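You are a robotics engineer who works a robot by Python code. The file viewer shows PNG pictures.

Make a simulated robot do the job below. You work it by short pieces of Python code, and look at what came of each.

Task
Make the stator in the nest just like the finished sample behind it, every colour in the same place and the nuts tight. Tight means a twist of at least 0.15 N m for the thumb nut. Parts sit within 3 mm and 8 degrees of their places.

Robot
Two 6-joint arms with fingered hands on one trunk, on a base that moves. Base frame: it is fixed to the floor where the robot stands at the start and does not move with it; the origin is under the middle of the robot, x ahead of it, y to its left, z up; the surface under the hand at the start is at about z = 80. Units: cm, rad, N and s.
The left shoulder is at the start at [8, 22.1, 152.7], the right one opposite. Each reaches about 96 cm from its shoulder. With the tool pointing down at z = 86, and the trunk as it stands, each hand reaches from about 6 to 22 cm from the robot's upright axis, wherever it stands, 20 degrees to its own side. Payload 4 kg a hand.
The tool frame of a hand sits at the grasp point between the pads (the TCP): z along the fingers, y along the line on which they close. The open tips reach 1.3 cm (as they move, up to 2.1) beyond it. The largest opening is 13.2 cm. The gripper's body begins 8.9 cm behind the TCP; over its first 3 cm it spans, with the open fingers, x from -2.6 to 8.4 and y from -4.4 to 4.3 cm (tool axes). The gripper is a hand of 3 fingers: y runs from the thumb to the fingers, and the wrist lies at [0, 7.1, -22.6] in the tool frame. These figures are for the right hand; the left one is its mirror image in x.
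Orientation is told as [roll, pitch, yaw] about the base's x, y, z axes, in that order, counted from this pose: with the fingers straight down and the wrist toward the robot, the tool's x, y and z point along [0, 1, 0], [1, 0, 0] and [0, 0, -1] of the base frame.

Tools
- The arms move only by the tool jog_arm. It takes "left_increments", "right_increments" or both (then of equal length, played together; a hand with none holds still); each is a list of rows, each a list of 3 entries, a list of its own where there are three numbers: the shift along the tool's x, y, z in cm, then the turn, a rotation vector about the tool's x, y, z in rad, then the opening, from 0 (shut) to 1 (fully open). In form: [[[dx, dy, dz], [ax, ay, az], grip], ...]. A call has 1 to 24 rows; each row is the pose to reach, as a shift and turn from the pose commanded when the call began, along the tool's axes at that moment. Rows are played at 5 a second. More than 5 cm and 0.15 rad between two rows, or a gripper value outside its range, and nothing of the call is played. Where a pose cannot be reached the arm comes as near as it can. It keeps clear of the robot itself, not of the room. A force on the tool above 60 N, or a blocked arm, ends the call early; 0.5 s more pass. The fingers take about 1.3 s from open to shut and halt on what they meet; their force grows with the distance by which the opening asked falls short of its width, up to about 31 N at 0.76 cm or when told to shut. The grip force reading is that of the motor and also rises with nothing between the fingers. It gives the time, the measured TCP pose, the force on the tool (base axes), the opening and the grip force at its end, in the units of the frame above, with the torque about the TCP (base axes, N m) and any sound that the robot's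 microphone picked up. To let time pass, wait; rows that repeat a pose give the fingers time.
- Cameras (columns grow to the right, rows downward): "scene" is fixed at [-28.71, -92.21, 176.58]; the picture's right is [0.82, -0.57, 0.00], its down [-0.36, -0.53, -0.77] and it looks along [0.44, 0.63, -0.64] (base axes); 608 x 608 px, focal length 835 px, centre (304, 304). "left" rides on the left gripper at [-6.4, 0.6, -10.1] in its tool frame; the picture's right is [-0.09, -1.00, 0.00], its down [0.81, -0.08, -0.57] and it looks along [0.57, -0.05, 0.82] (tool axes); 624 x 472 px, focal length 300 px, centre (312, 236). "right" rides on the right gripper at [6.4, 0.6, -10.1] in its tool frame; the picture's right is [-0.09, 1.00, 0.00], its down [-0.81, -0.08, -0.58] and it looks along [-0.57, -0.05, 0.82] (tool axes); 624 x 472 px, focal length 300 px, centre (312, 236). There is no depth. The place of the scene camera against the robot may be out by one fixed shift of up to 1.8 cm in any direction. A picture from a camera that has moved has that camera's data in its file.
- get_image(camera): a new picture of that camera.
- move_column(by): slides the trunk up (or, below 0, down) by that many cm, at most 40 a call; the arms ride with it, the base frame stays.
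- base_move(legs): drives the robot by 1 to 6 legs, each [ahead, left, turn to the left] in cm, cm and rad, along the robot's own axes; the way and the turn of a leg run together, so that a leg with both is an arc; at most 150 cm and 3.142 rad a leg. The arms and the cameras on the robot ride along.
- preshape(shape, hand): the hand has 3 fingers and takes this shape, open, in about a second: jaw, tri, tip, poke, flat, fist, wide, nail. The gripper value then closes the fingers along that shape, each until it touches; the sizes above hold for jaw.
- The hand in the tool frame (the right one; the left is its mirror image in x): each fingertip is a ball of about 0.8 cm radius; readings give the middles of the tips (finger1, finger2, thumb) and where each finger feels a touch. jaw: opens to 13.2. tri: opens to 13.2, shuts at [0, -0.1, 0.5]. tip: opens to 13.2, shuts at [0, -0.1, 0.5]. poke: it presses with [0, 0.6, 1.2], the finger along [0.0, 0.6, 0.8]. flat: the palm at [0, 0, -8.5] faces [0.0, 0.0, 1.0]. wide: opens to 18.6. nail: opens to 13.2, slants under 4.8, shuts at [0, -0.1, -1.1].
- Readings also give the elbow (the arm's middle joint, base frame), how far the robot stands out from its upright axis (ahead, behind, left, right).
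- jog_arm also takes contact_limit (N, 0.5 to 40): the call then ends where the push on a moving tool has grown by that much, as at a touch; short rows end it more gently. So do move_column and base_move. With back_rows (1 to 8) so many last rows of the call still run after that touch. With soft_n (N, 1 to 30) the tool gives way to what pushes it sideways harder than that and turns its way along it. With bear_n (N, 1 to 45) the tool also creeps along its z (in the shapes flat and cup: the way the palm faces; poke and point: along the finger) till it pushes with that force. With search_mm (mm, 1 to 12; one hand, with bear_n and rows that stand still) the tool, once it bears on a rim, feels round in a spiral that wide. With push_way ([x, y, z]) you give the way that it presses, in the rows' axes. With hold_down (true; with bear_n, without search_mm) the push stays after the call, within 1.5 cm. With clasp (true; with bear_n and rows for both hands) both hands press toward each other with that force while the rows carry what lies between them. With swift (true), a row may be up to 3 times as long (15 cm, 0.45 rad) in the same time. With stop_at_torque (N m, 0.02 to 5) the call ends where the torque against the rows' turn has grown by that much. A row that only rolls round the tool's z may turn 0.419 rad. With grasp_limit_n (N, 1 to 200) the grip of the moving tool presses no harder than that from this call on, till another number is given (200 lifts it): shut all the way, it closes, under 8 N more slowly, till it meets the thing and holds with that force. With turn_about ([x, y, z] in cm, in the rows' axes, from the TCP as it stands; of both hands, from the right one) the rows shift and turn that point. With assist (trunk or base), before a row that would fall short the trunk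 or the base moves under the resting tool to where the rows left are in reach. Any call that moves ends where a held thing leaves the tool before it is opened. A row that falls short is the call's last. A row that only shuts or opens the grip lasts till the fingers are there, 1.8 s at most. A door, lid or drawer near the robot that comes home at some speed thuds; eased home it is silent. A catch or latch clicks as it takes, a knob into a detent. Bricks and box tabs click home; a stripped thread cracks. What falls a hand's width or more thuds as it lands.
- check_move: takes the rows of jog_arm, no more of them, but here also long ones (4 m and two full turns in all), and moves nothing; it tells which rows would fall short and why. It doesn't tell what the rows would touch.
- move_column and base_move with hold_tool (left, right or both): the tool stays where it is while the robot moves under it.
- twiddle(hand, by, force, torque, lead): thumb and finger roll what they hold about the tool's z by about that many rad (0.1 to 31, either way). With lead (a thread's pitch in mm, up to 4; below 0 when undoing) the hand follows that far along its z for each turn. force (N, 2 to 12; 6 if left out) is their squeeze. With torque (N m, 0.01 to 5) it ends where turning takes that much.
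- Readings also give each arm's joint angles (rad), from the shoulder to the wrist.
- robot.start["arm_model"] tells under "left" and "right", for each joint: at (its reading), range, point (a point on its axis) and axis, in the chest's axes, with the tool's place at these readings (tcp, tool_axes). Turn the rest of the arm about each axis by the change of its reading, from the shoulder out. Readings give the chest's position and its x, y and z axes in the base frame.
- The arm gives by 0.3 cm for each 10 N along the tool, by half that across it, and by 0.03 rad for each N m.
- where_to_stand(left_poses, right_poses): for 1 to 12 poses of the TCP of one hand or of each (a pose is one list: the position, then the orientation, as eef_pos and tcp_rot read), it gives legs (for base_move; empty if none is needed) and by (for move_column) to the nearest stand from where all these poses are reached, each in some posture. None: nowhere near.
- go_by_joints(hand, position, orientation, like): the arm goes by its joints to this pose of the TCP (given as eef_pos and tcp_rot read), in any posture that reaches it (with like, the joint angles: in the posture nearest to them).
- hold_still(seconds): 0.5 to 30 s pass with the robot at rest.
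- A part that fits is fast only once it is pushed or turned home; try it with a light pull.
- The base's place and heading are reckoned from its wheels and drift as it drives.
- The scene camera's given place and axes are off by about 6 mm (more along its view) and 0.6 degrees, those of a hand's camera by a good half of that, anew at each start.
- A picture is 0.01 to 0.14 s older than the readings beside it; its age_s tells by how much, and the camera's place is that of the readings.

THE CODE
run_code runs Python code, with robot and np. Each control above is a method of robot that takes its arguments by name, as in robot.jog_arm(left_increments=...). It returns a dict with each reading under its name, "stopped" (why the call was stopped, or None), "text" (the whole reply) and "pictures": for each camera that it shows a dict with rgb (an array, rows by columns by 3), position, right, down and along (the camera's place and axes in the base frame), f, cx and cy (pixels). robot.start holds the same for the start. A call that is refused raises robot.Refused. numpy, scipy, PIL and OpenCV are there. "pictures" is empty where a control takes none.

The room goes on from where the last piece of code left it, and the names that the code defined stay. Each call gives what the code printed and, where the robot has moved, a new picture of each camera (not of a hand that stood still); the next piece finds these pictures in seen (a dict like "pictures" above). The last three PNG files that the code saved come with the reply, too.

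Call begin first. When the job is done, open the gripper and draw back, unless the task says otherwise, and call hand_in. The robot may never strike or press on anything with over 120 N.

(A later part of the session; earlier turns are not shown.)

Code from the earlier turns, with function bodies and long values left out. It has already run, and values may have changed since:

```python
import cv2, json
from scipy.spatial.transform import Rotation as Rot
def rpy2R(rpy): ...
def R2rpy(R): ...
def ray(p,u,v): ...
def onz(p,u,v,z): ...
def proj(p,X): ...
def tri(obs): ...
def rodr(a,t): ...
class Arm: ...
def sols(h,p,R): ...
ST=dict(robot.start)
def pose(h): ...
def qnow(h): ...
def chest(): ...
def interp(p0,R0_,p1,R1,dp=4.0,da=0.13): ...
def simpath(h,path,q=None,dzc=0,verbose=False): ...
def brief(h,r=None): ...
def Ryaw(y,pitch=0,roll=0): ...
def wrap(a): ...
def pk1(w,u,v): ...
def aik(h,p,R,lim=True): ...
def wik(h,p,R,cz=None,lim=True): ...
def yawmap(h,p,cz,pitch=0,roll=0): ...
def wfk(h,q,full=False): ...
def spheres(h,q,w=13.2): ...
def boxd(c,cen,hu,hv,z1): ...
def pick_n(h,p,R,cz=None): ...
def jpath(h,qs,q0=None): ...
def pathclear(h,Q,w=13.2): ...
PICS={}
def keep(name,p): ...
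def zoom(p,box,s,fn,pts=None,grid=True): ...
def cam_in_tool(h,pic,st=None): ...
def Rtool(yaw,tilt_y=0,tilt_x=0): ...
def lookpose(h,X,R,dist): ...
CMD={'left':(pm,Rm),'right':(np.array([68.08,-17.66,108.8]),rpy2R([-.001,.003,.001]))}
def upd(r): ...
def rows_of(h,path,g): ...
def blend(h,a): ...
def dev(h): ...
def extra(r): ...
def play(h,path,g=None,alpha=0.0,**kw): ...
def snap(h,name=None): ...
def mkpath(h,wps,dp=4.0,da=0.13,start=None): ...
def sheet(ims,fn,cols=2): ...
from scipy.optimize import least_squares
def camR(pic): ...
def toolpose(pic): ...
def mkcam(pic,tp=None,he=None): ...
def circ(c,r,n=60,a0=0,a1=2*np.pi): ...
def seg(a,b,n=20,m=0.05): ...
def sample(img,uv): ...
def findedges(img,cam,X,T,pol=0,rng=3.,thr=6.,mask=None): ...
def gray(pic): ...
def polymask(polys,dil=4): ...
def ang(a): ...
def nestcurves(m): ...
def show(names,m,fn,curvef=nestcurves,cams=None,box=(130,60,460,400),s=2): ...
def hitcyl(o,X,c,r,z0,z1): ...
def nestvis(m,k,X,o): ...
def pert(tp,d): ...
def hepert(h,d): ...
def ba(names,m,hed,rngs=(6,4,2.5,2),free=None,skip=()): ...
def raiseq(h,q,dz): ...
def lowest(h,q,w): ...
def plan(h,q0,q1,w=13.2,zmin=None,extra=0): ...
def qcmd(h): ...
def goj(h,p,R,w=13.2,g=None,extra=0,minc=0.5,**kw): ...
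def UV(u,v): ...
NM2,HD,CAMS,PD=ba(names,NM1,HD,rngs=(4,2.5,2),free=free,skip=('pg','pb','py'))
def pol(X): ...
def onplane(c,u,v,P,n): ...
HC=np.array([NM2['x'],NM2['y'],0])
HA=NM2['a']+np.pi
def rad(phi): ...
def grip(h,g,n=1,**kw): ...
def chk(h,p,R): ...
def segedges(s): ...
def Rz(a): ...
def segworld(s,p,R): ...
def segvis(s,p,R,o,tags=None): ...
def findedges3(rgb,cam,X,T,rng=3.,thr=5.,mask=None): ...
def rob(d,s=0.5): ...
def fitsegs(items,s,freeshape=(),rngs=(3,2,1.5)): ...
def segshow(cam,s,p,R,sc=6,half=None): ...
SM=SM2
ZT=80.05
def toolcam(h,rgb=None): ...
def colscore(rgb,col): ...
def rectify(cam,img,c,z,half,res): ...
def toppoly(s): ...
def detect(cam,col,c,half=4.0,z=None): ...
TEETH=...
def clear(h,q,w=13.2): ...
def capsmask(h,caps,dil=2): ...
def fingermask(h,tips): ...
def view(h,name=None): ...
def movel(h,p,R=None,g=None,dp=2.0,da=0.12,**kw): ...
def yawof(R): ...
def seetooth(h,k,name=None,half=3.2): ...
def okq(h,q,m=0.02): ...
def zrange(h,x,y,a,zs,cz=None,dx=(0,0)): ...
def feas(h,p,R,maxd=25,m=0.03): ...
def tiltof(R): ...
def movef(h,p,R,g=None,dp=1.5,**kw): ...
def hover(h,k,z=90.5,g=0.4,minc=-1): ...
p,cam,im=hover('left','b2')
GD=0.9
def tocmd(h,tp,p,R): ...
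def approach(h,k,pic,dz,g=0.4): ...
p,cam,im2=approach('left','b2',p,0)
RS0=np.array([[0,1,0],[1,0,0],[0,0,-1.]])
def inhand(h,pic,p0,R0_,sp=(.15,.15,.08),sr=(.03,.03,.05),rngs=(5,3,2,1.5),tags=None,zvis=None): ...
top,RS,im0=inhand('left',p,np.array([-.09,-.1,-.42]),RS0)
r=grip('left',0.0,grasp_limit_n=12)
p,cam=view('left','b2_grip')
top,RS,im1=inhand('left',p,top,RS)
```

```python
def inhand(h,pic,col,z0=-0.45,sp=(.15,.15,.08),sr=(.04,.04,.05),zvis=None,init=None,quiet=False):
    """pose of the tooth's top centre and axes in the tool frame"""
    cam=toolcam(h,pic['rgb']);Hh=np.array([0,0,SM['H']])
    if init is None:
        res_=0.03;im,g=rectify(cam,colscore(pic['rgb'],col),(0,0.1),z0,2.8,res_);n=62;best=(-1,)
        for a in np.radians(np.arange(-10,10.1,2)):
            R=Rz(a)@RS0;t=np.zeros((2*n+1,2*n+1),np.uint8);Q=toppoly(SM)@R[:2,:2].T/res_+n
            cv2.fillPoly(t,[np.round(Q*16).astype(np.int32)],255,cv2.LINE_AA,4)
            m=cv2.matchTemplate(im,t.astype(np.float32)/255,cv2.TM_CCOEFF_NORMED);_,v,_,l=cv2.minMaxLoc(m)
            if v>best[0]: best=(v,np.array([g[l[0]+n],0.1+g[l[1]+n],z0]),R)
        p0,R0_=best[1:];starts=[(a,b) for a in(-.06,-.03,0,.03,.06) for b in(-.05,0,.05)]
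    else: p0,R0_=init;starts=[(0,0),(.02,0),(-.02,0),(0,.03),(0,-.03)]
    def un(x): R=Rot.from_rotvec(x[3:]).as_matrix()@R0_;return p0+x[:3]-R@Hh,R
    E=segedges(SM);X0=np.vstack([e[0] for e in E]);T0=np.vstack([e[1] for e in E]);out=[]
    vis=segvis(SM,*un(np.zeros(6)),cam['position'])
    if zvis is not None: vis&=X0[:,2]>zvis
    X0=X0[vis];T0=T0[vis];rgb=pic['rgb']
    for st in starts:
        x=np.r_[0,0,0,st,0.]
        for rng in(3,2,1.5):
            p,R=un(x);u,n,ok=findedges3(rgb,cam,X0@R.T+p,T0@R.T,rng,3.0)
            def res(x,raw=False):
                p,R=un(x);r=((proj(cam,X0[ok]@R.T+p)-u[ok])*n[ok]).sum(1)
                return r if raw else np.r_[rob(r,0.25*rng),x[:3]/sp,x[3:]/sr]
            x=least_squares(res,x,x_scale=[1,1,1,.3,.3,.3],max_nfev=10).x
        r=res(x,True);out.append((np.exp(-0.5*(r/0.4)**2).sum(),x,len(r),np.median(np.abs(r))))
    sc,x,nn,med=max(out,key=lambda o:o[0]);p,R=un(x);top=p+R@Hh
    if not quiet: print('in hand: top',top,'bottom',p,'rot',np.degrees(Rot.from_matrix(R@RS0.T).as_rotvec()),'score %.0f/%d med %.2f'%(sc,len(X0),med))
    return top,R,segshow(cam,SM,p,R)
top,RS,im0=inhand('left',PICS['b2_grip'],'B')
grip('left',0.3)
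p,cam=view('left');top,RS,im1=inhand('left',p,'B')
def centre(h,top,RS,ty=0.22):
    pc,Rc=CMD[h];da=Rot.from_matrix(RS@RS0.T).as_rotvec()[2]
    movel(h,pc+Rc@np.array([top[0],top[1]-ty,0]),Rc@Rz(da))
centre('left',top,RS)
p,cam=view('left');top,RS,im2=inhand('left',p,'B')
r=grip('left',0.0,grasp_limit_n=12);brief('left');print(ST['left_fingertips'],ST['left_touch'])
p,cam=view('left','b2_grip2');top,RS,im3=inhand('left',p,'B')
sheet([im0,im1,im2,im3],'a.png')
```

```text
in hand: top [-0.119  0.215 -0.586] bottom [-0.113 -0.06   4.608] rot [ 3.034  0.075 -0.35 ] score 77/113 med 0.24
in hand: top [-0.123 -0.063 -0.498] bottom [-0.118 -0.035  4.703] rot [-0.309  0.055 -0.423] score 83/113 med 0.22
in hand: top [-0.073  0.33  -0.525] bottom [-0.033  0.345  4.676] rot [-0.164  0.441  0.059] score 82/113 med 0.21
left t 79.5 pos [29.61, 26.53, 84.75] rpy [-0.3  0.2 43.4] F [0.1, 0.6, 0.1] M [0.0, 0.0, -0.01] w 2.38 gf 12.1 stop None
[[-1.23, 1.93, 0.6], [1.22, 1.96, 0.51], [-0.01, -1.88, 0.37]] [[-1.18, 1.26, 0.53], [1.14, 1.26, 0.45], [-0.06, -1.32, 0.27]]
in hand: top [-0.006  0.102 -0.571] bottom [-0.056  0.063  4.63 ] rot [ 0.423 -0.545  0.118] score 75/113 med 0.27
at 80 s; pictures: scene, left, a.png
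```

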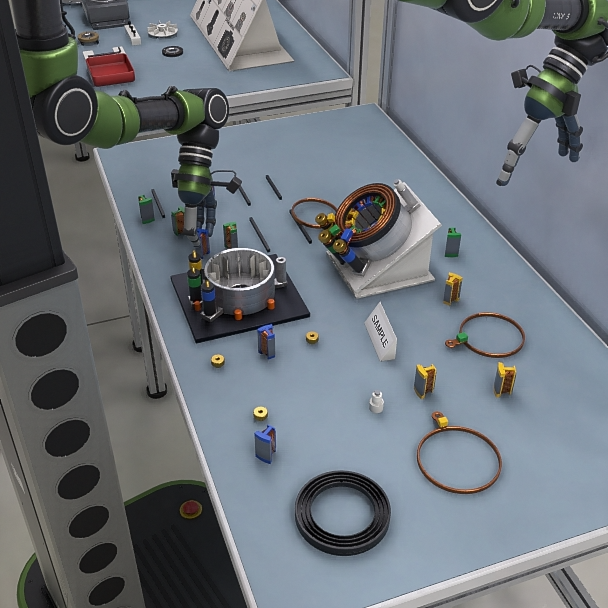

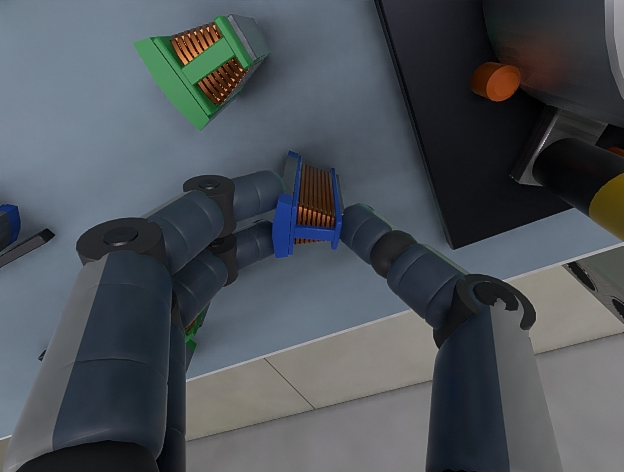

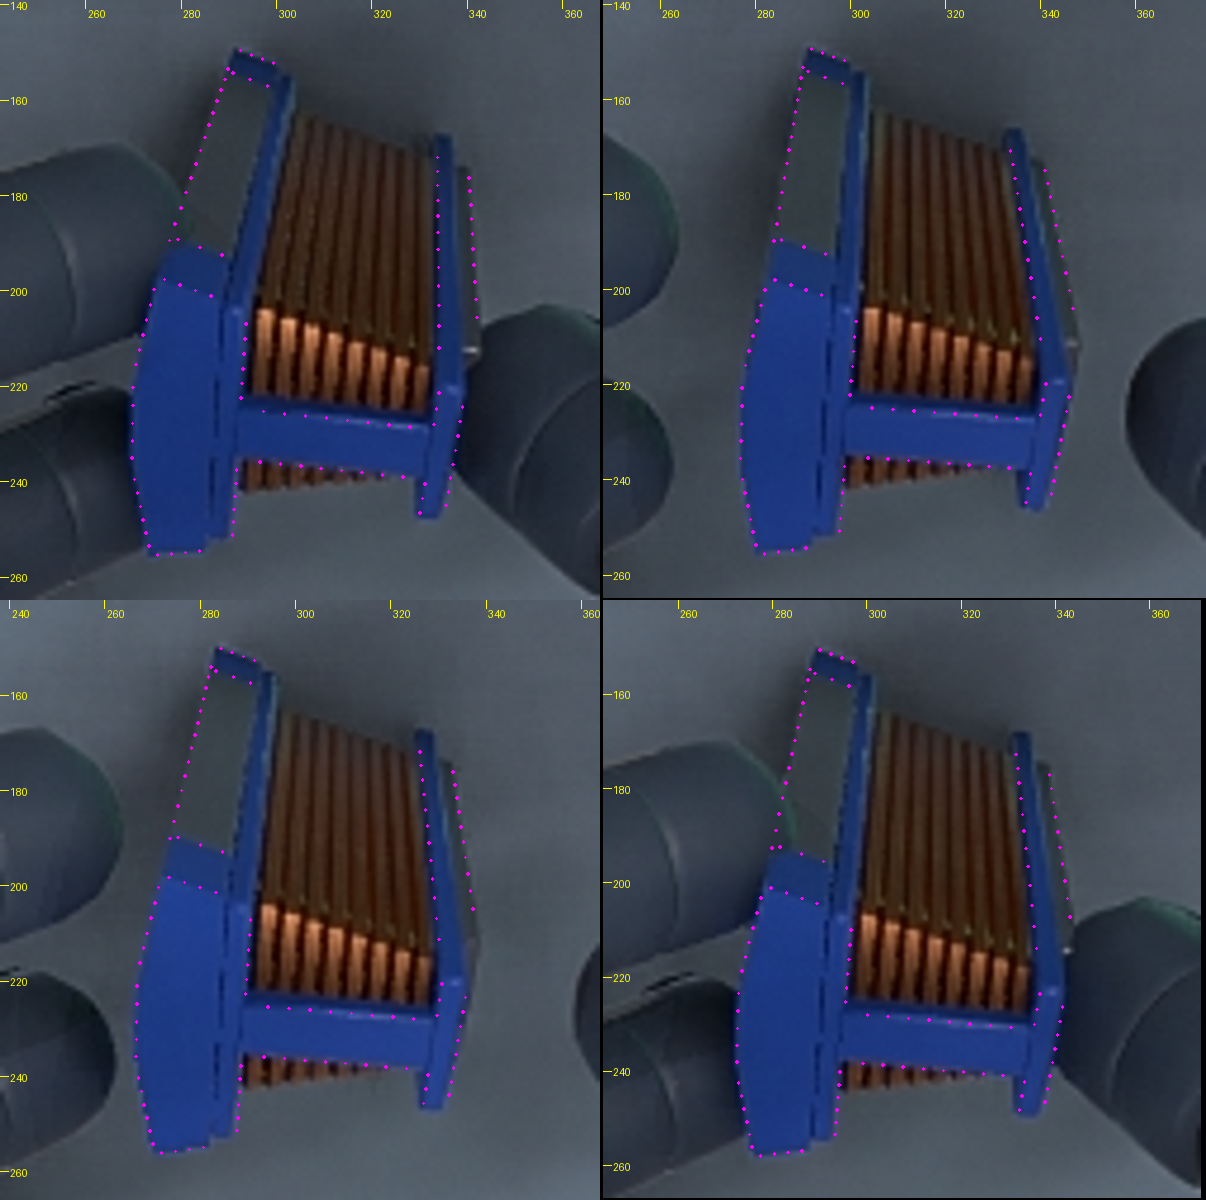

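```python
NMc=dict(NM2)
def locate(pic,extra_mask=None,m=None,curvef=None,visf=None,skip=('pg','pb','py'),sp=.15,rngs=(4,2.5,1.5),quiet=False,tp0=None):
    """tool pose in the nest's frame from one picture"""
    m=m or NMc;tp=tp0 or toolpose(pic);x=np.zeros(6);g=gray(pic);cv=(curvef or nestcurves)(m);visf=visf or nestvis
    mask=pic['mask'] if extra_mask is None else np.maximum(pic['mask'],extra_mask)
    for rng in rngs:
        cam=mkcam(pic,pert(tp,x));E=[]
        for k,(X,T,pl) in cv.items():
            if k in skip: continue
            e,nn,ok=findedges(g,cam,X,T,pl,rng,4,mask);ok&=visf(m,k,X,cam['position']);E.append((k,X[ok],e[ok],nn[ok]))
        XX=np.vstack([e[1] for e in E]);UU=np.vstack([e[2] for e in E]);NN=np.vstack([e[3] for e in E])
        def res(x,raw=False):
            d=((proj(mkcam(pic,pert(tp,x)),XX)-UU)*NN).sum(1)
            return d if raw else np.r_[rob(d,0.2*rng)*0.6,x[:3]/sp,x[3:]/0.001]
        so=least_squares(res,x,x_scale=[1,1,1,.05,.05,.05],max_nfev=15);x=so.x
    d=res(x,True);i=0;inf={}
    for k,X,_,_ in E:
        if len(X): inf[k]=(len(X),round(float(np.median(np.abs(d[i:i+len(X)]))),2))
        i+=len(X)
    if not quiet: print('locate: shift',x[:3],np.degrees(x[3:]),inf)
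    return pert(tp,x)
def segmask(h,top,RS):
    P=toppoly(SM)*1.08;X=np.vstack([np.c_[P,np.full(len(P),z)] for z in(0.1,-SM['H']-.1)])@RS.T+top
    uv=proj(toolcam(h),X);return polymask([cv2.convexHull(uv.astype(np.float32))[:,0]],2)
def pocketpose(ph,zb,r=4.2):
    return HC+rad(ph)*r+[0,0,zb],Rz(HA+np.radians(ph))
def toolfor(top,RS,pb,Rb):
    """tool pose that puts the held tooth's bottom centre at pb with axes Rb"""
    R=Rb@RS.T;bot=top-RS[:,2]*SM['H'];return pb-R@bot,R
def fins(m=None):
    L=[]
    for ph in range(15,360,30): L.append(np.array([HC+rad(ph)*5.6+[0,0,86.05],HC+rad(ph)*4.2+[0,0,86.05],HC+rad(ph)*4.2+[0,0,81.48]]))
    return L
def overlay(pic,tp,top=None,RS=None,box=(212,100,412,290),s=5,fn='a.png'):
    cam=mkcam(pic,tp);cv=nestcurves(NMc)
    L=[proj(cam,cv[k][0]) for k in('ro','hole','boss')]+[proj(cam,f[:2]) for f in fins()]
    if top is not None:
        P=toppoly(SM);X=np.c_[P,np.full(len(P),-SM['H'])]@RS.T+top;L.append(proj(toolcam(pic['h']),X))
    return zoom(cam,box,s,fn,L)
pc,Rc=CMD['left']
movef('left',pc+[0,0,1.5],Rc,dp=0.5);brief('left')
p,cam=view('left');top,RS,im=inhand('left',p,'B',init=(top,RS))
movef('left',pc+[0,0,9],Rc);
P,R=toolfor(top,RS,*pocketpose(240,88.6));print(P,CMD['left'][0])
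movef('left',np.r_[P[:2],94.2],R);movef('left',np.r_[P[:2],P[2]-1.2],R)
p,cam=view('left','b2_over');top,RS,im=inhand('left',p,'B',init=(top,RS))
tp=locate(p,segmask('left',top,RS));overlay(p,tp,top,RS)
```

```text
left t 80.6 pos [29.76, 26.75, 86.26] rpy [-0.3  0.2 43.4] F [0.1, 0.8, -0.8] M [0.01, -0.01, -0.01] w 2.38 gf 12.2 stop None
in hand: top [-0.016  0.111 -0.584] bottom [-0.063  0.044  4.617] rot [ 0.743 -0.516  0.002] score 75/113 med 0.30
[32.098 14.138 93.216] [29.677 26.485 93.755]
in hand: top [-0.024  0.091 -0.556] bottom [-0.088  0.093  4.645] rot [-0.017 -0.701 -0.391] score 77/113 med 0.26
locate: shift [0.006 0.097 0.04 ] [-0.053  0.008 -0.001] {'ro': (58, 0.95), 'ri': (37, 0.14), 'hole': (24, 0.1), 'boss': (17, 0.32), 'n0': (18, 0.45), 'n1': (8, 0.11), 'n2': (12, 0.09), 'n3': (3, 0.07)}
at 85 s; pictures: scene, left, a.png
```

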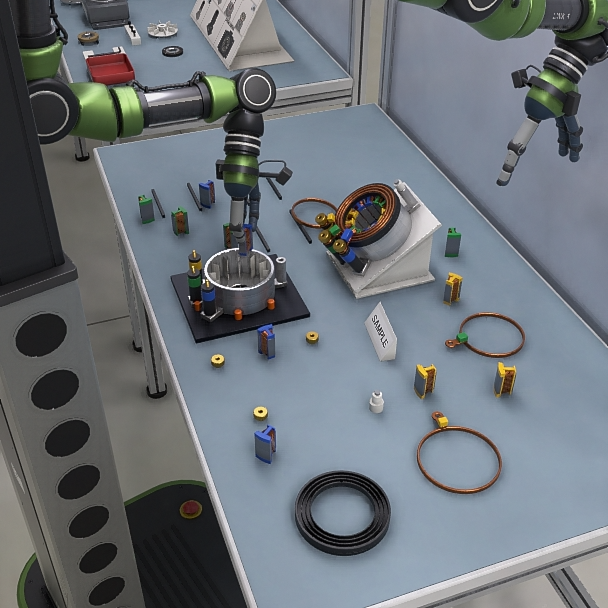

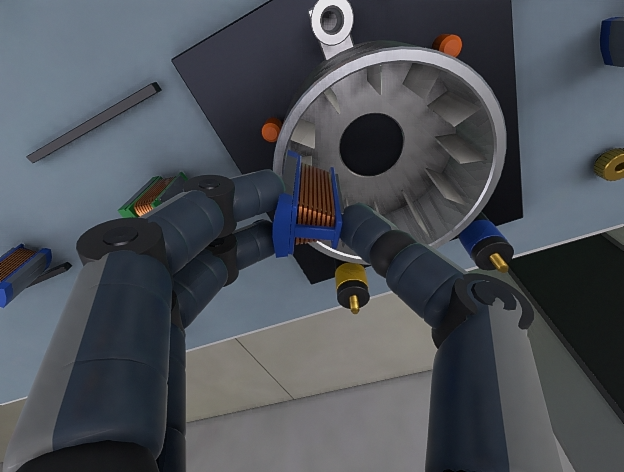

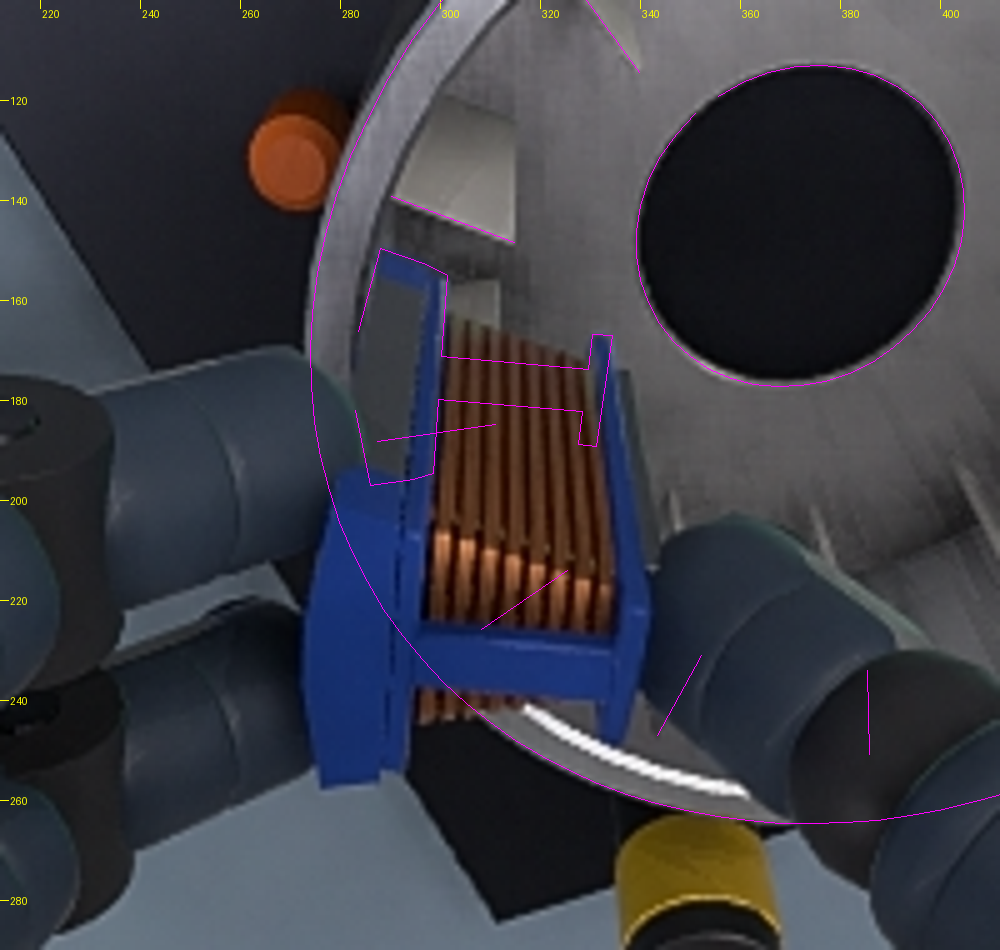

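```python
p=PICS['b2_over']
tp1=locate(p,segmask('left',top,RS),skip=('pg','pb','py','ro','ri'))
cam=mkcam(p,tp1)
# polar unwrapping of the rim on the plane of the rim top
def unwrap(cam,z,r0,r1,sc=200):
    a=np.radians(np.arange(0,360,0.3));r=np.arange(r0,r1,1/sc)
    X=HC+r[:,None,None]*np.stack([np.cos(a+HA),np.sin(a+HA),0*a],-1)[None]+[0,0,z];uv=proj(cam,X)
    im=cv2.remap(cam['rgb'],(uv[...,0]-.5).astype(np.float32),(uv[...,1]-.5).astype(np.float32),cv2.INTER_CUBIC)
    for rr in np.arange(np.ceil(r0*10)/10,r1,0.1): im[int(round((rr-r0)*sc)),::(4 if abs(rr*10%5)<.01 or abs(rr*10%5)>4.99 else 20)]=(255,0,255)
    return im
sheet([unwrap(c_,86.77,5.3,6.5) for c_ in(cam,CAMS['n1'],CAMS['v1'],CAMS['v3'],CAMS['v6'])],'a.png',1)
overlay(p,tp1,top,RS,box=(250,0,530,280),s=4,fn='b.png')
```

```text
locate: shift [0.006 0.092 0.069] [-0.047  0.007  0.019] {'hole': (24, 0.12), 'boss': (17, 0.23), 'n0': (18, 0.18), 'n1': (8, 0.05), 'n2': (12, 0.18), 'n3': (3, 0.14)}
at 85 s; pictures: a.png, b.png
```

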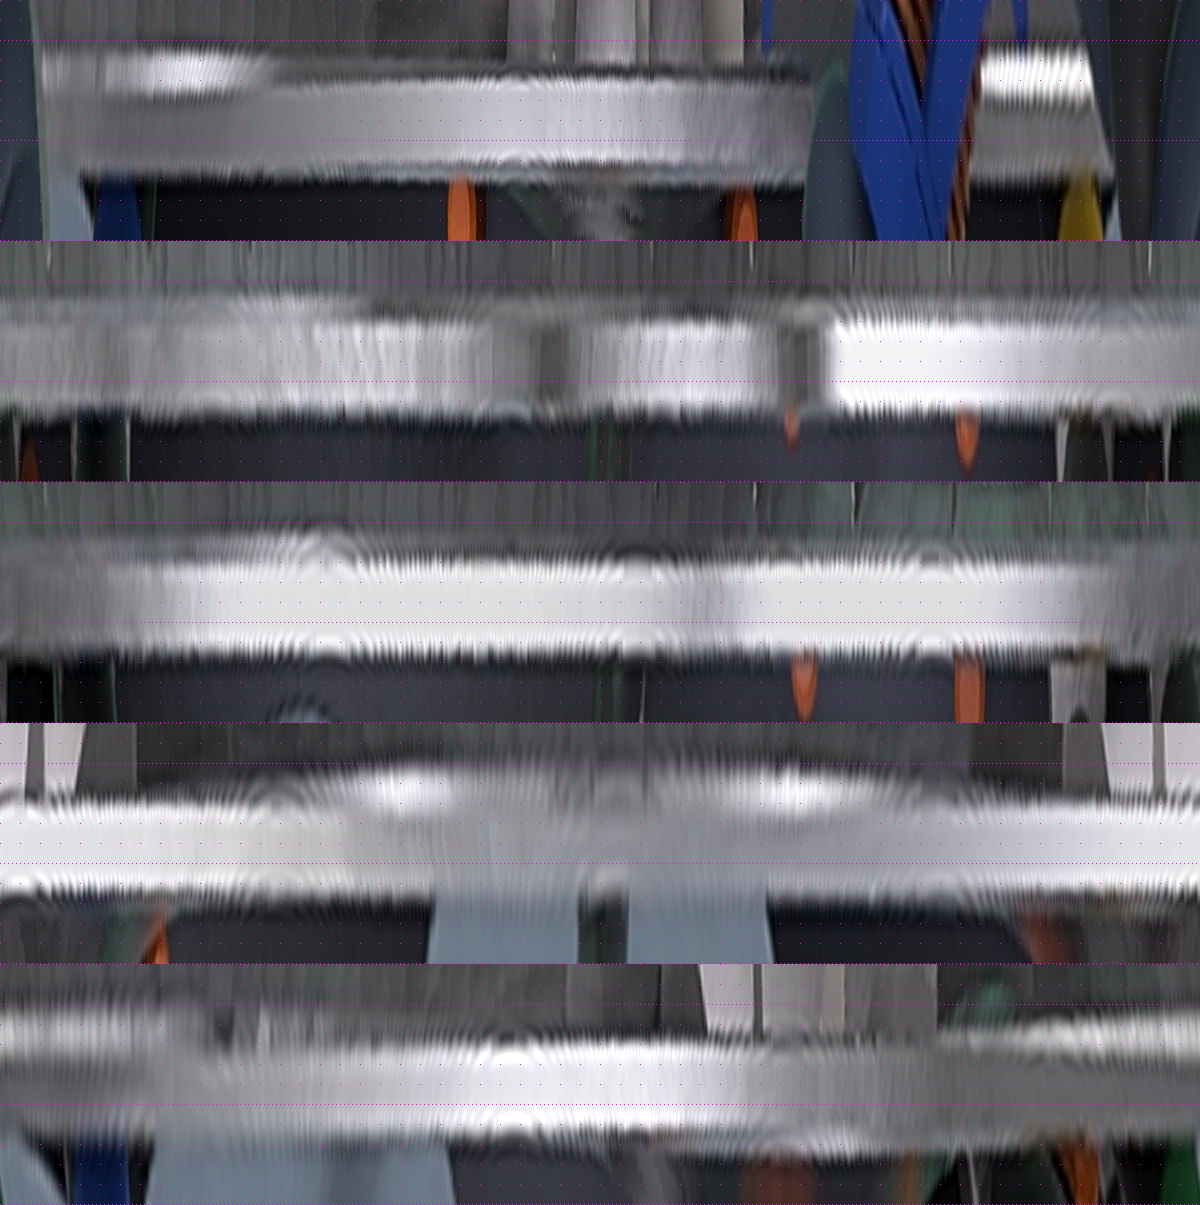

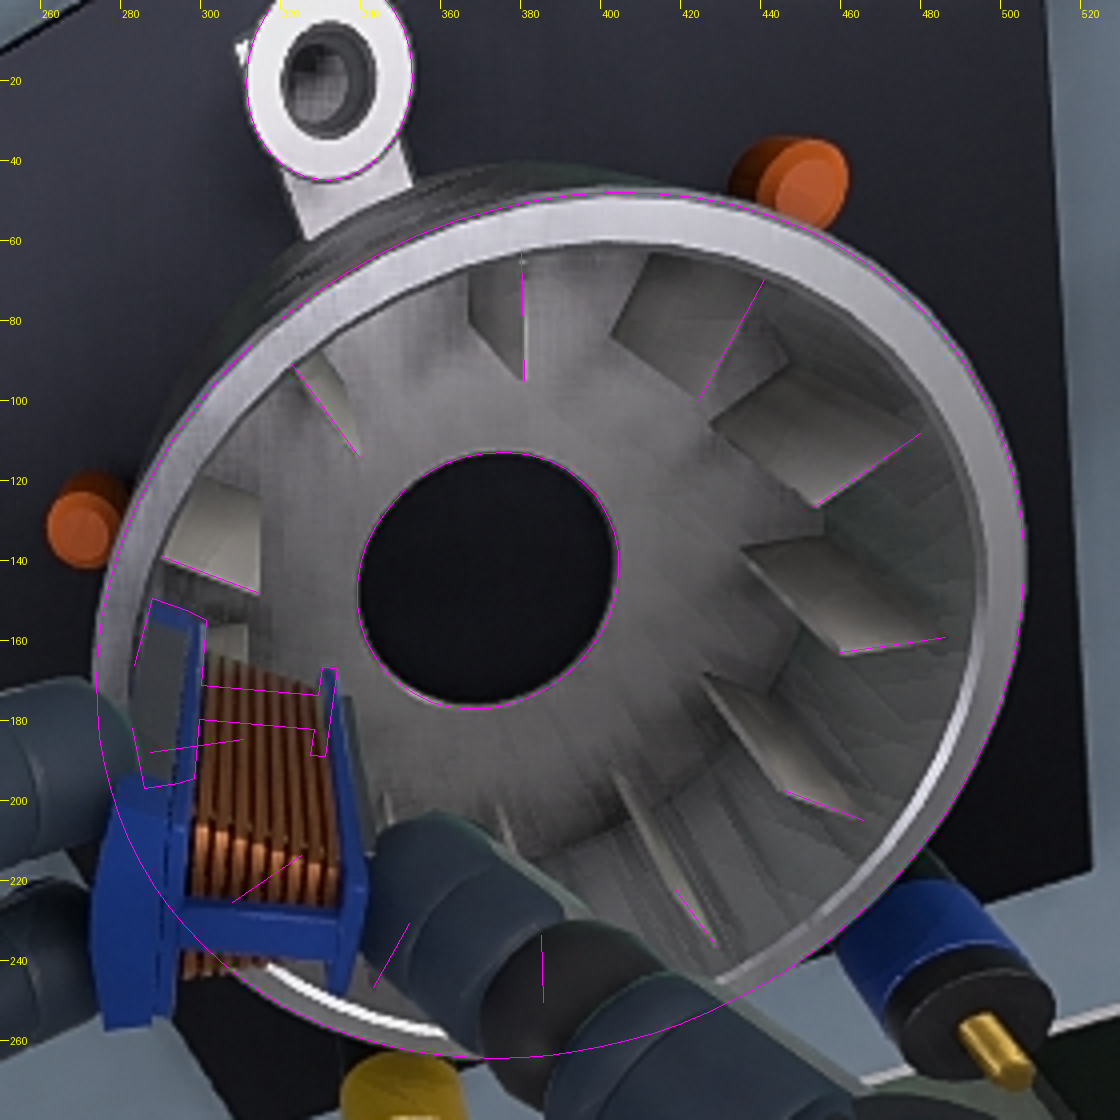

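```python
SKIP=('pg','pb','py','ro','ri')
HELD={}
def mforce(h):
    return np.array(ST.get(h+'_mean force',ST[h+'_wrist_force']))
def measure(h,ph,col,name=None,zvis=None,refit=True):
    p,cam=view(h,name);top,RS=HELD[h]
    if refit: top,RS,im=inhand(h,p,col,init=(top,RS),zvis=zvis,sp=(.08,.08,.04),sr=(.02,.02,.03));HELD[h]=(top,RS)
    em=segmask(h,top,RS)
    if 'placedmask' in globals(): em=np.maximum(em,placedmask(p))
    tp=locate(p,em,skip=SKIP)
    bot=tp[0]+tp[1]@(top-RS[:,2]*SM['H']);Pp,Rp=pocketpose(ph,0)
    e=Rp.T@(bot-Pp);er=np.degrees(Rot.from_matrix(Rp.T@tp[1]@RS).as_rotvec())
    print('bottom: radial %.3f tangential %.3f z %.2f'%tuple(e),'rot',er)
    return p,tp,e
def align(h,ph,tp,zb,dr=0,dt=0,step=0.25,**kw):
    top,RS=HELD[h];Pp,Rp=pocketpose(ph,zb);P,R=toolfor(top,RS,Pp+Rp@[dr,dt,0],Rp)
    pc,Rc=tocmd(h,tp,P,R);p0=CMD[h][0]
    wps=[(np.r_[pc[:2],p0[2]],Rc),(pc,Rc)]
    r=play(h,mkpath(h,wps,step)+[(pc,Rc)],**kw);return r
HELD['left']=(top,RS)
p,tp,e=measure('left',240,'B')
align('left',240,tp,87.05,contact_limit=3)
p,tp,e=measure('left',240,'B')
align('left',240,tp,86.3,step=0.12,contact_limit=3);brief('left')
p,tp,e=measure('left',240,'B')
overlay(p,tp,*HELD['left'],box=(260,110,360,210),s=10);zoom(p,(260,110,360,210),10,'b.png')
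```

```text
in hand: top [-0.016  0.091 -0.542] bottom [-0.104  0.158  4.658] rot [-0.735 -0.971 -0.18 ] score 76/113 med 0.24
locate: shift [0.006 0.092 0.069] [-0.047  0.006  0.019] {'hole': (24, 0.12), 'boss': (17, 0.23), 'n0': (18, 0.18), 'n1': (8, 0.05), 'n2': (12, 0.18), 'n3': (3, 0.14)}
bottom: radial 0.099 tangential -0.064 z 87.43 rot [-0.37  -1.301  0.331]
in hand: top [-0.005  0.092 -0.528] bottom [-0.076  0.109  4.673] rot [-0.179 -0.78  -0.219] score 80/113 med 0.23
locate: shift [0.055 0.065 0.144] [-0.045  0.004  0.027] {'hole': (24, 0.18), 'boss': (17, 0.28), 'n0': (18, 0.2), 'n1': (8, 0.11), 'n2': (12, 0.12), 'n3': (3, 0.05)}
bottom: radial -0.002 tangential 0.021 z 87.21 rot [ 0.141  0.364 -0.118]
left t 88.5 pos [32.22, 14.27, 90.88] rpy [ 1.   0.5 45. ] F [-1.2, 0.0, -1.6] M [0.03, -0.02, -0.02] w 2.26 gf 11.7 stop None
in hand: top [-0.014  0.093 -0.539] bottom [-0.073  0.057  4.662] rot [ 0.4   -0.65  -0.445] score 79/113 med 0.24
locate: shift [-0.001  0.083  0.085] [-0.067  0.003  0.03 ] {'hole': (24, 0.15), 'boss': (15, 0.61), 'n0': (17, 0.15), 'n1': (7, 0.07), 'n2': (12, 0.15), 'n3': (3, 0.22)}
bottom: radial 0.042 tangential 0.096 z 86.24 rot [0.351 0.94  0.124]
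at 89 s; pictures: scene, left, a.png, b.png
```

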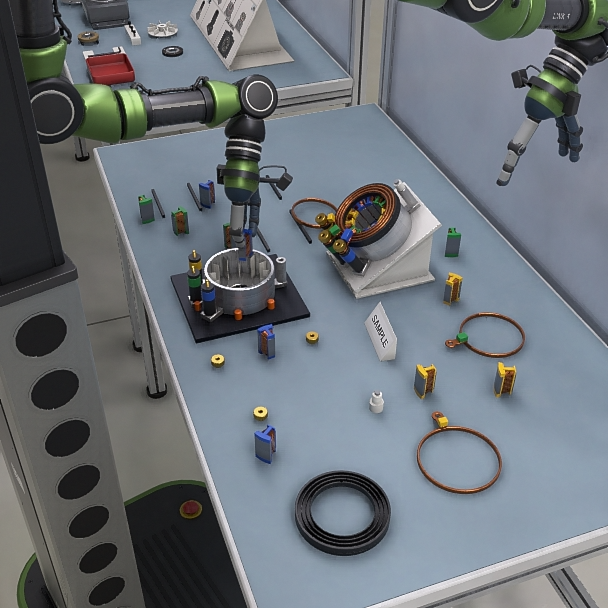

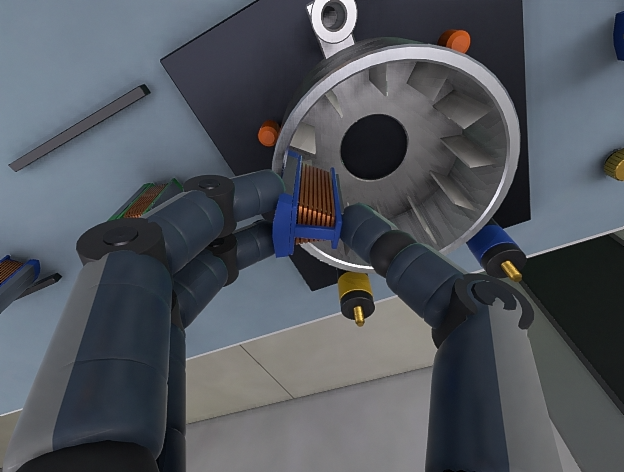

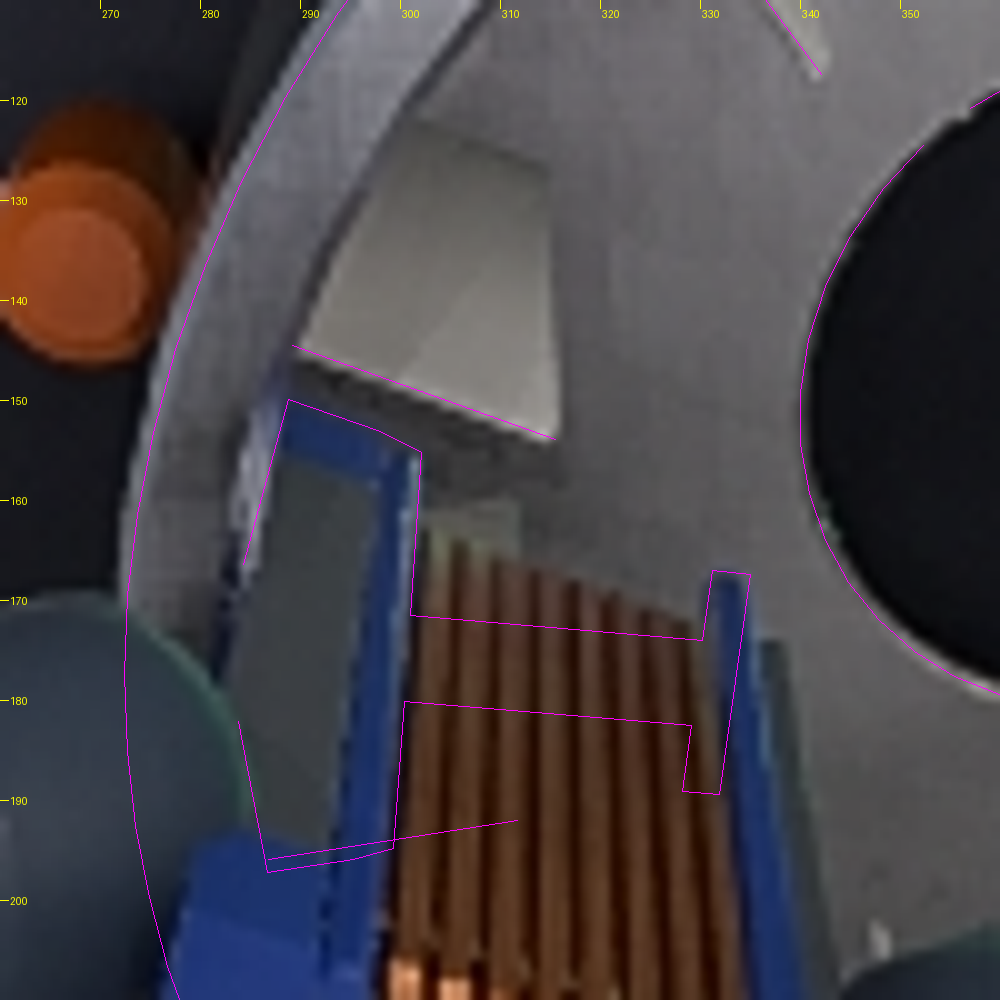

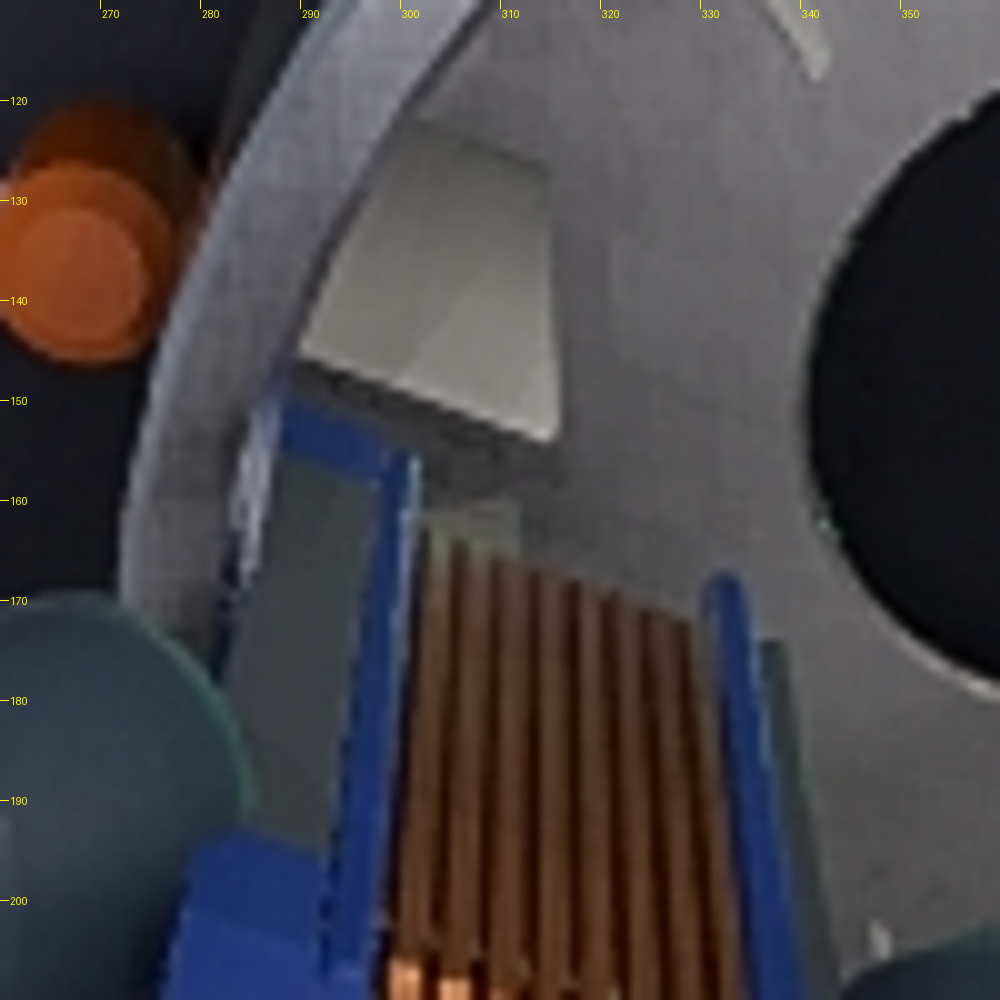

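```python
def shift(h,ph,dr=0,dt=0,dz=0,step=0.1,hold=1,**kw):
    pc,Rc=CMD[h];d=rad(ph)*dr+rad(ph+90)*dt+[0,0,dz]
    r=play(h,mkpath(h,[(pc+d,Rc)],step)+[(pc+d,Rc)]*hold,**kw)
    F=mforce(h);print('  z %.2f F(rad,tan,z) %.1f %.1f %.1f'%(ST[h+'_eef_pos'][2],F@rad(ph),F@rad(ph+90),F[2]),ST['stopped'])
    return r
shift('left',240,-0.04,-0.09,hold=3)
p,tp,e=measure('left',240,'B')
shift('left',240,dz=-0.6,step=0.06,hold=3,contact_limit=3)
p,tp,e=measure('left',240,'B')
overlay(p,tp,*HELD['left'],box=(260,110,360,210),s=10)
```

```text
z 90.80 F(rad,tan,z) -0.0 0.1 -1.1 None
in hand: top [-0.013  0.092 -0.539] bottom [-0.121  0.093  4.661] rot [-0.002 -1.19  -0.251] score 78/113 med 0.22
locate: shift [0.026 0.104 0.045] [-0.048  0.006  0.024] {'hole': (24, 0.17), 'boss': (17, 0.49), 'n0': (18, 0.16), 'n1': (8, 0.04), 'n2': (12, 0.14), 'n3': (3, 0.23)}
bottom: radial 0.021 tangential -0.093 z 86.12 rot [-0.245  0.531 -0.094]
  z 90.21 F(rad,tan,z) 0.1 0.1 -1.7 None
in hand: top [-0.038  0.09  -0.561] bottom [-0.01   0.089  4.64 ] rot [ 0.014  0.304 -0.651] score 81/113 med 0.25
locate: shift [0.045 0.049 0.126] [-0.047 -0.002  0.006] {'hole': (24, 0.14), 'boss': (17, 0.38), 'n0': (18, 0.14), 'n1': (8, 0.08), 'n2': (13, 0.16), 'n3': (3, 0.15)}
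bottom: radial -0.043 tangential -0.023 z 85.70 rot [1.274 0.542 0.322]
at 92 s; pictures: scene, left, a.png
```

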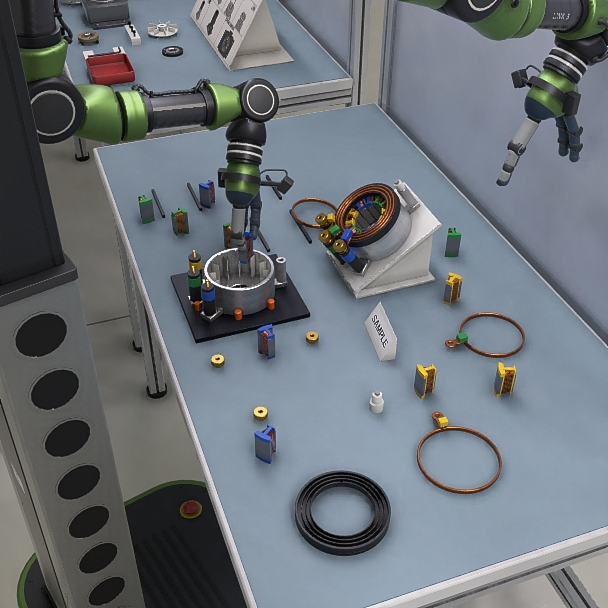

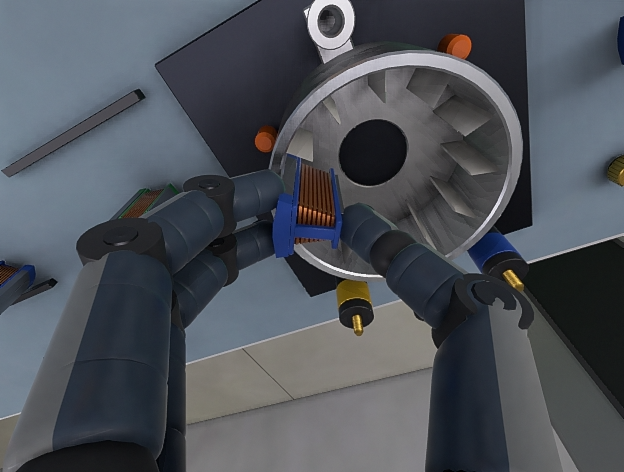

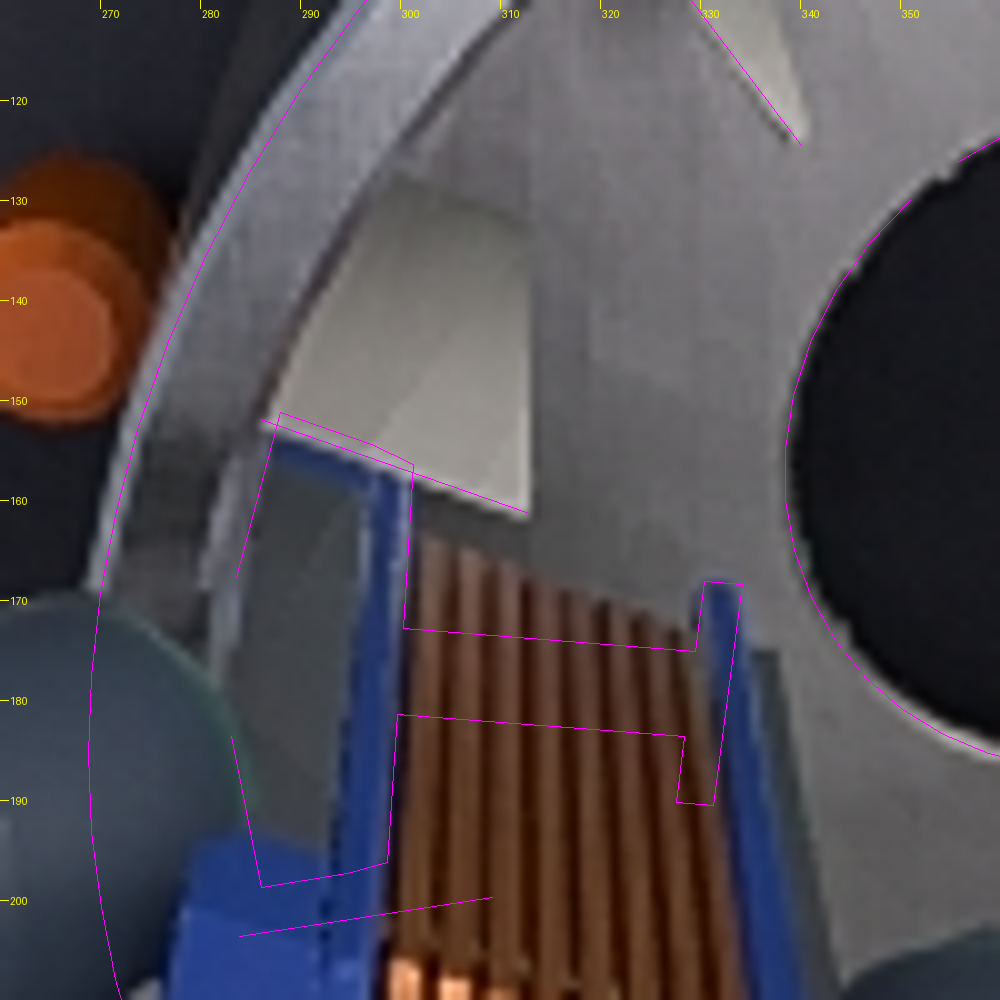

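```python
shift('left',240,dz=-2.0,step=0.15,hold=3,contact_limit=4);brief('left')
p,cam=view('left');ims=[p['rgb']]
r=grip('left',0.27);print(extra(r));brief('left')
p,cam=view('left');ims.append(p['rgb'])
sheet(ims,'a.png')
```

```text
z 88.15 F(rad,tan,z) -0.2 0.3 -1.5 None
left t 95.8 pos [32.17, 14.12, 88.15] rpy [ 0.9  0.5 45. ] F [0.0, 0.8, -1.6] M [-0.03, -0.04, 0.0] w 2.28 gf 12.2 stop None
[]
left t 97.0 pos [32.25, 14.18, 88.22] rpy [ 0.9  0.5 45. ] F [-0.2, 0.0, 0.3] M [0.01, 0.02, 0.01] w 3.53 gf 0.0 stop None
at 97 s; pictures: scene, left, a.png
```

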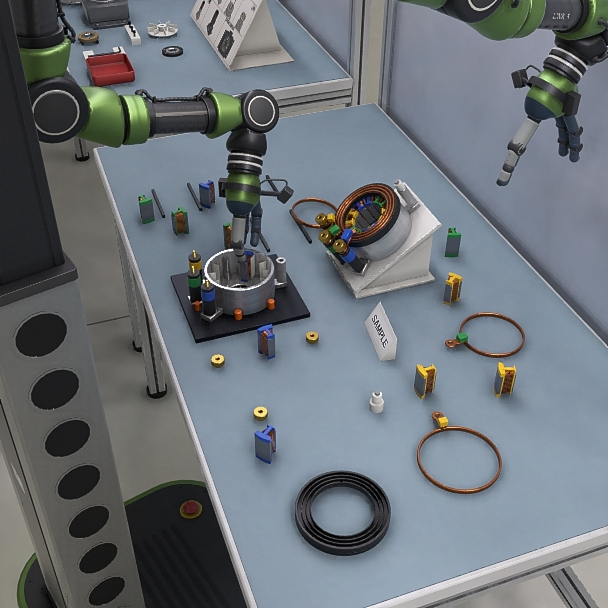

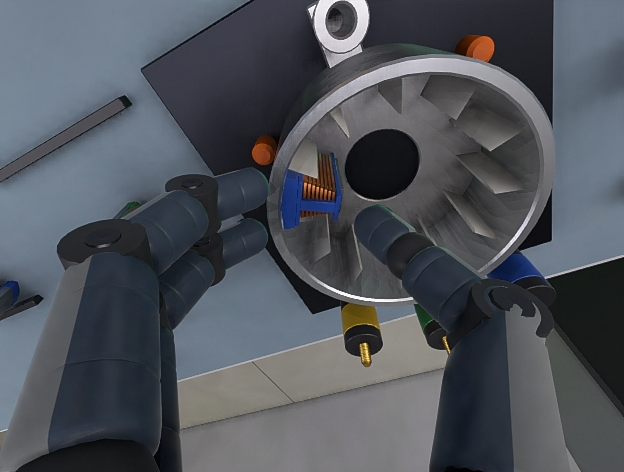

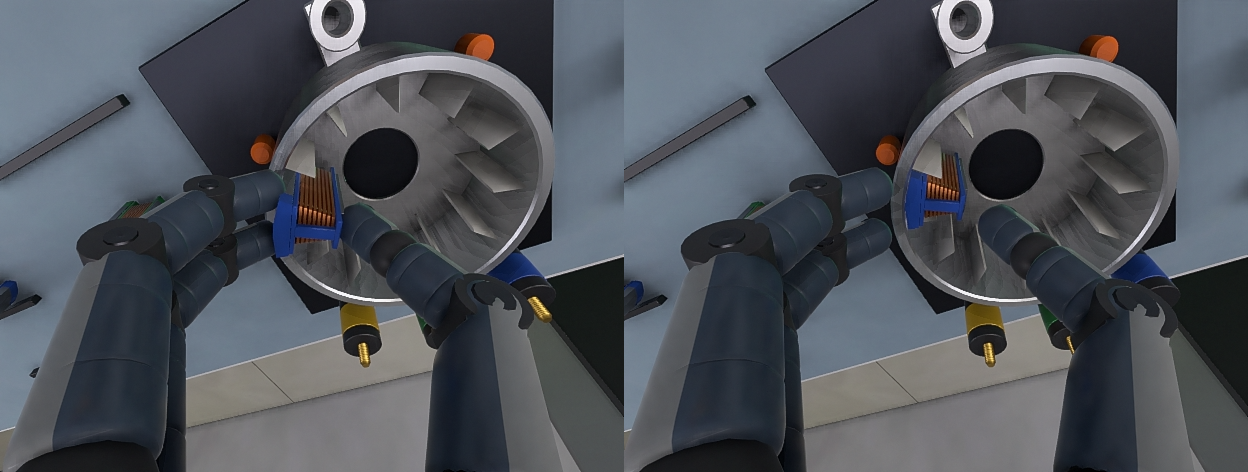

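```python
PLACED={240:'B'}
def placedmask(pic):
    cam=mkcam(pic);polys=[]
    for ph in PLACED:
        Pp,Rp=pocketpose(ph,81.48);P=toppoly(SM)*1.15
        X=np.vstack([np.c_[P,np.full(len(P),z)] for z in(0,SM['H']+.1)])@Rp.T+Pp
        polys.append(cv2.convexHull(proj(cam,X).astype(np.float32))[:,0])
    return polymask(polys,2)
def seat(cams,ph,z0=86.68):
    """top face of a placed tooth: radial, tangential, top z, turn"""
    E=[e for e in segedges(SM) if e[3]=='top'];X0=np.vstack([e[0] for e in E])-[0,0,SM['H']];T0=np.vstack([e[1] for e in E])
    Pp,Rp=pocketpose(ph,0);best=None
    for zz in(z0,z0+.3,z0+.6,z0-.3):
        x=np.array([0,0,zz,0.])
        def un(x): R=Rp@Rz(x[3]);return X0@R.T+Pp+Rp@x[:3],T0@R.T
        for rng in(3,2,1.5):
            X,T=un(x);Es=[findedges3(c['rgb'],c,X,T,rng,4,c.get('mask')) for c in cams]
            def res(x,raw=False):
                X,T=un(x);r=np.concatenate([((proj(c,X[ok])-u[ok])*n[ok]).sum(1) for c,(u,n,ok) in zip(cams,Es)])
                return r if raw else np.r_[rob(r,.25*rng),x[:2]/.1,(x[2]-z0)/.5,x[3]/.05]
            x=least_squares(res,x,max_nfev=10).x
        r=res(x,True);sc=np.exp(-.5*(r/.4)**2).sum()
        if best is None or sc>best[0]: best=(sc,x,len(r))
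    sc,x,n=best;print('pocket %d: radial %.2f tang %.2f top z %.2f turn %.1f (score %.0f/%d)'%(ph,x[0],x[1],x[2],np.degrees(x[3]),sc,n))
    return x
def nestcam(h,name=None):
    p,cam=view(h,name);tp=locate(p,placedmask(p),skip=SKIP,quiet=True);cam=mkcam(p,tp);cam['mask']=p['mask'];return cam
c1=nestcam('left')
movel('left',CMD['left'][0]+[0,0,5])
c2=nestcam('left')
seat([c1,c2],240);zoom(c1,(250,120,380,250),8,'a.png')
```

```text
pocket 240: radial -0.01 tang -0.03 top z 86.69 turn 0.3 (score 102/134)
at 98 s; pictures: scene, left, a.png
```

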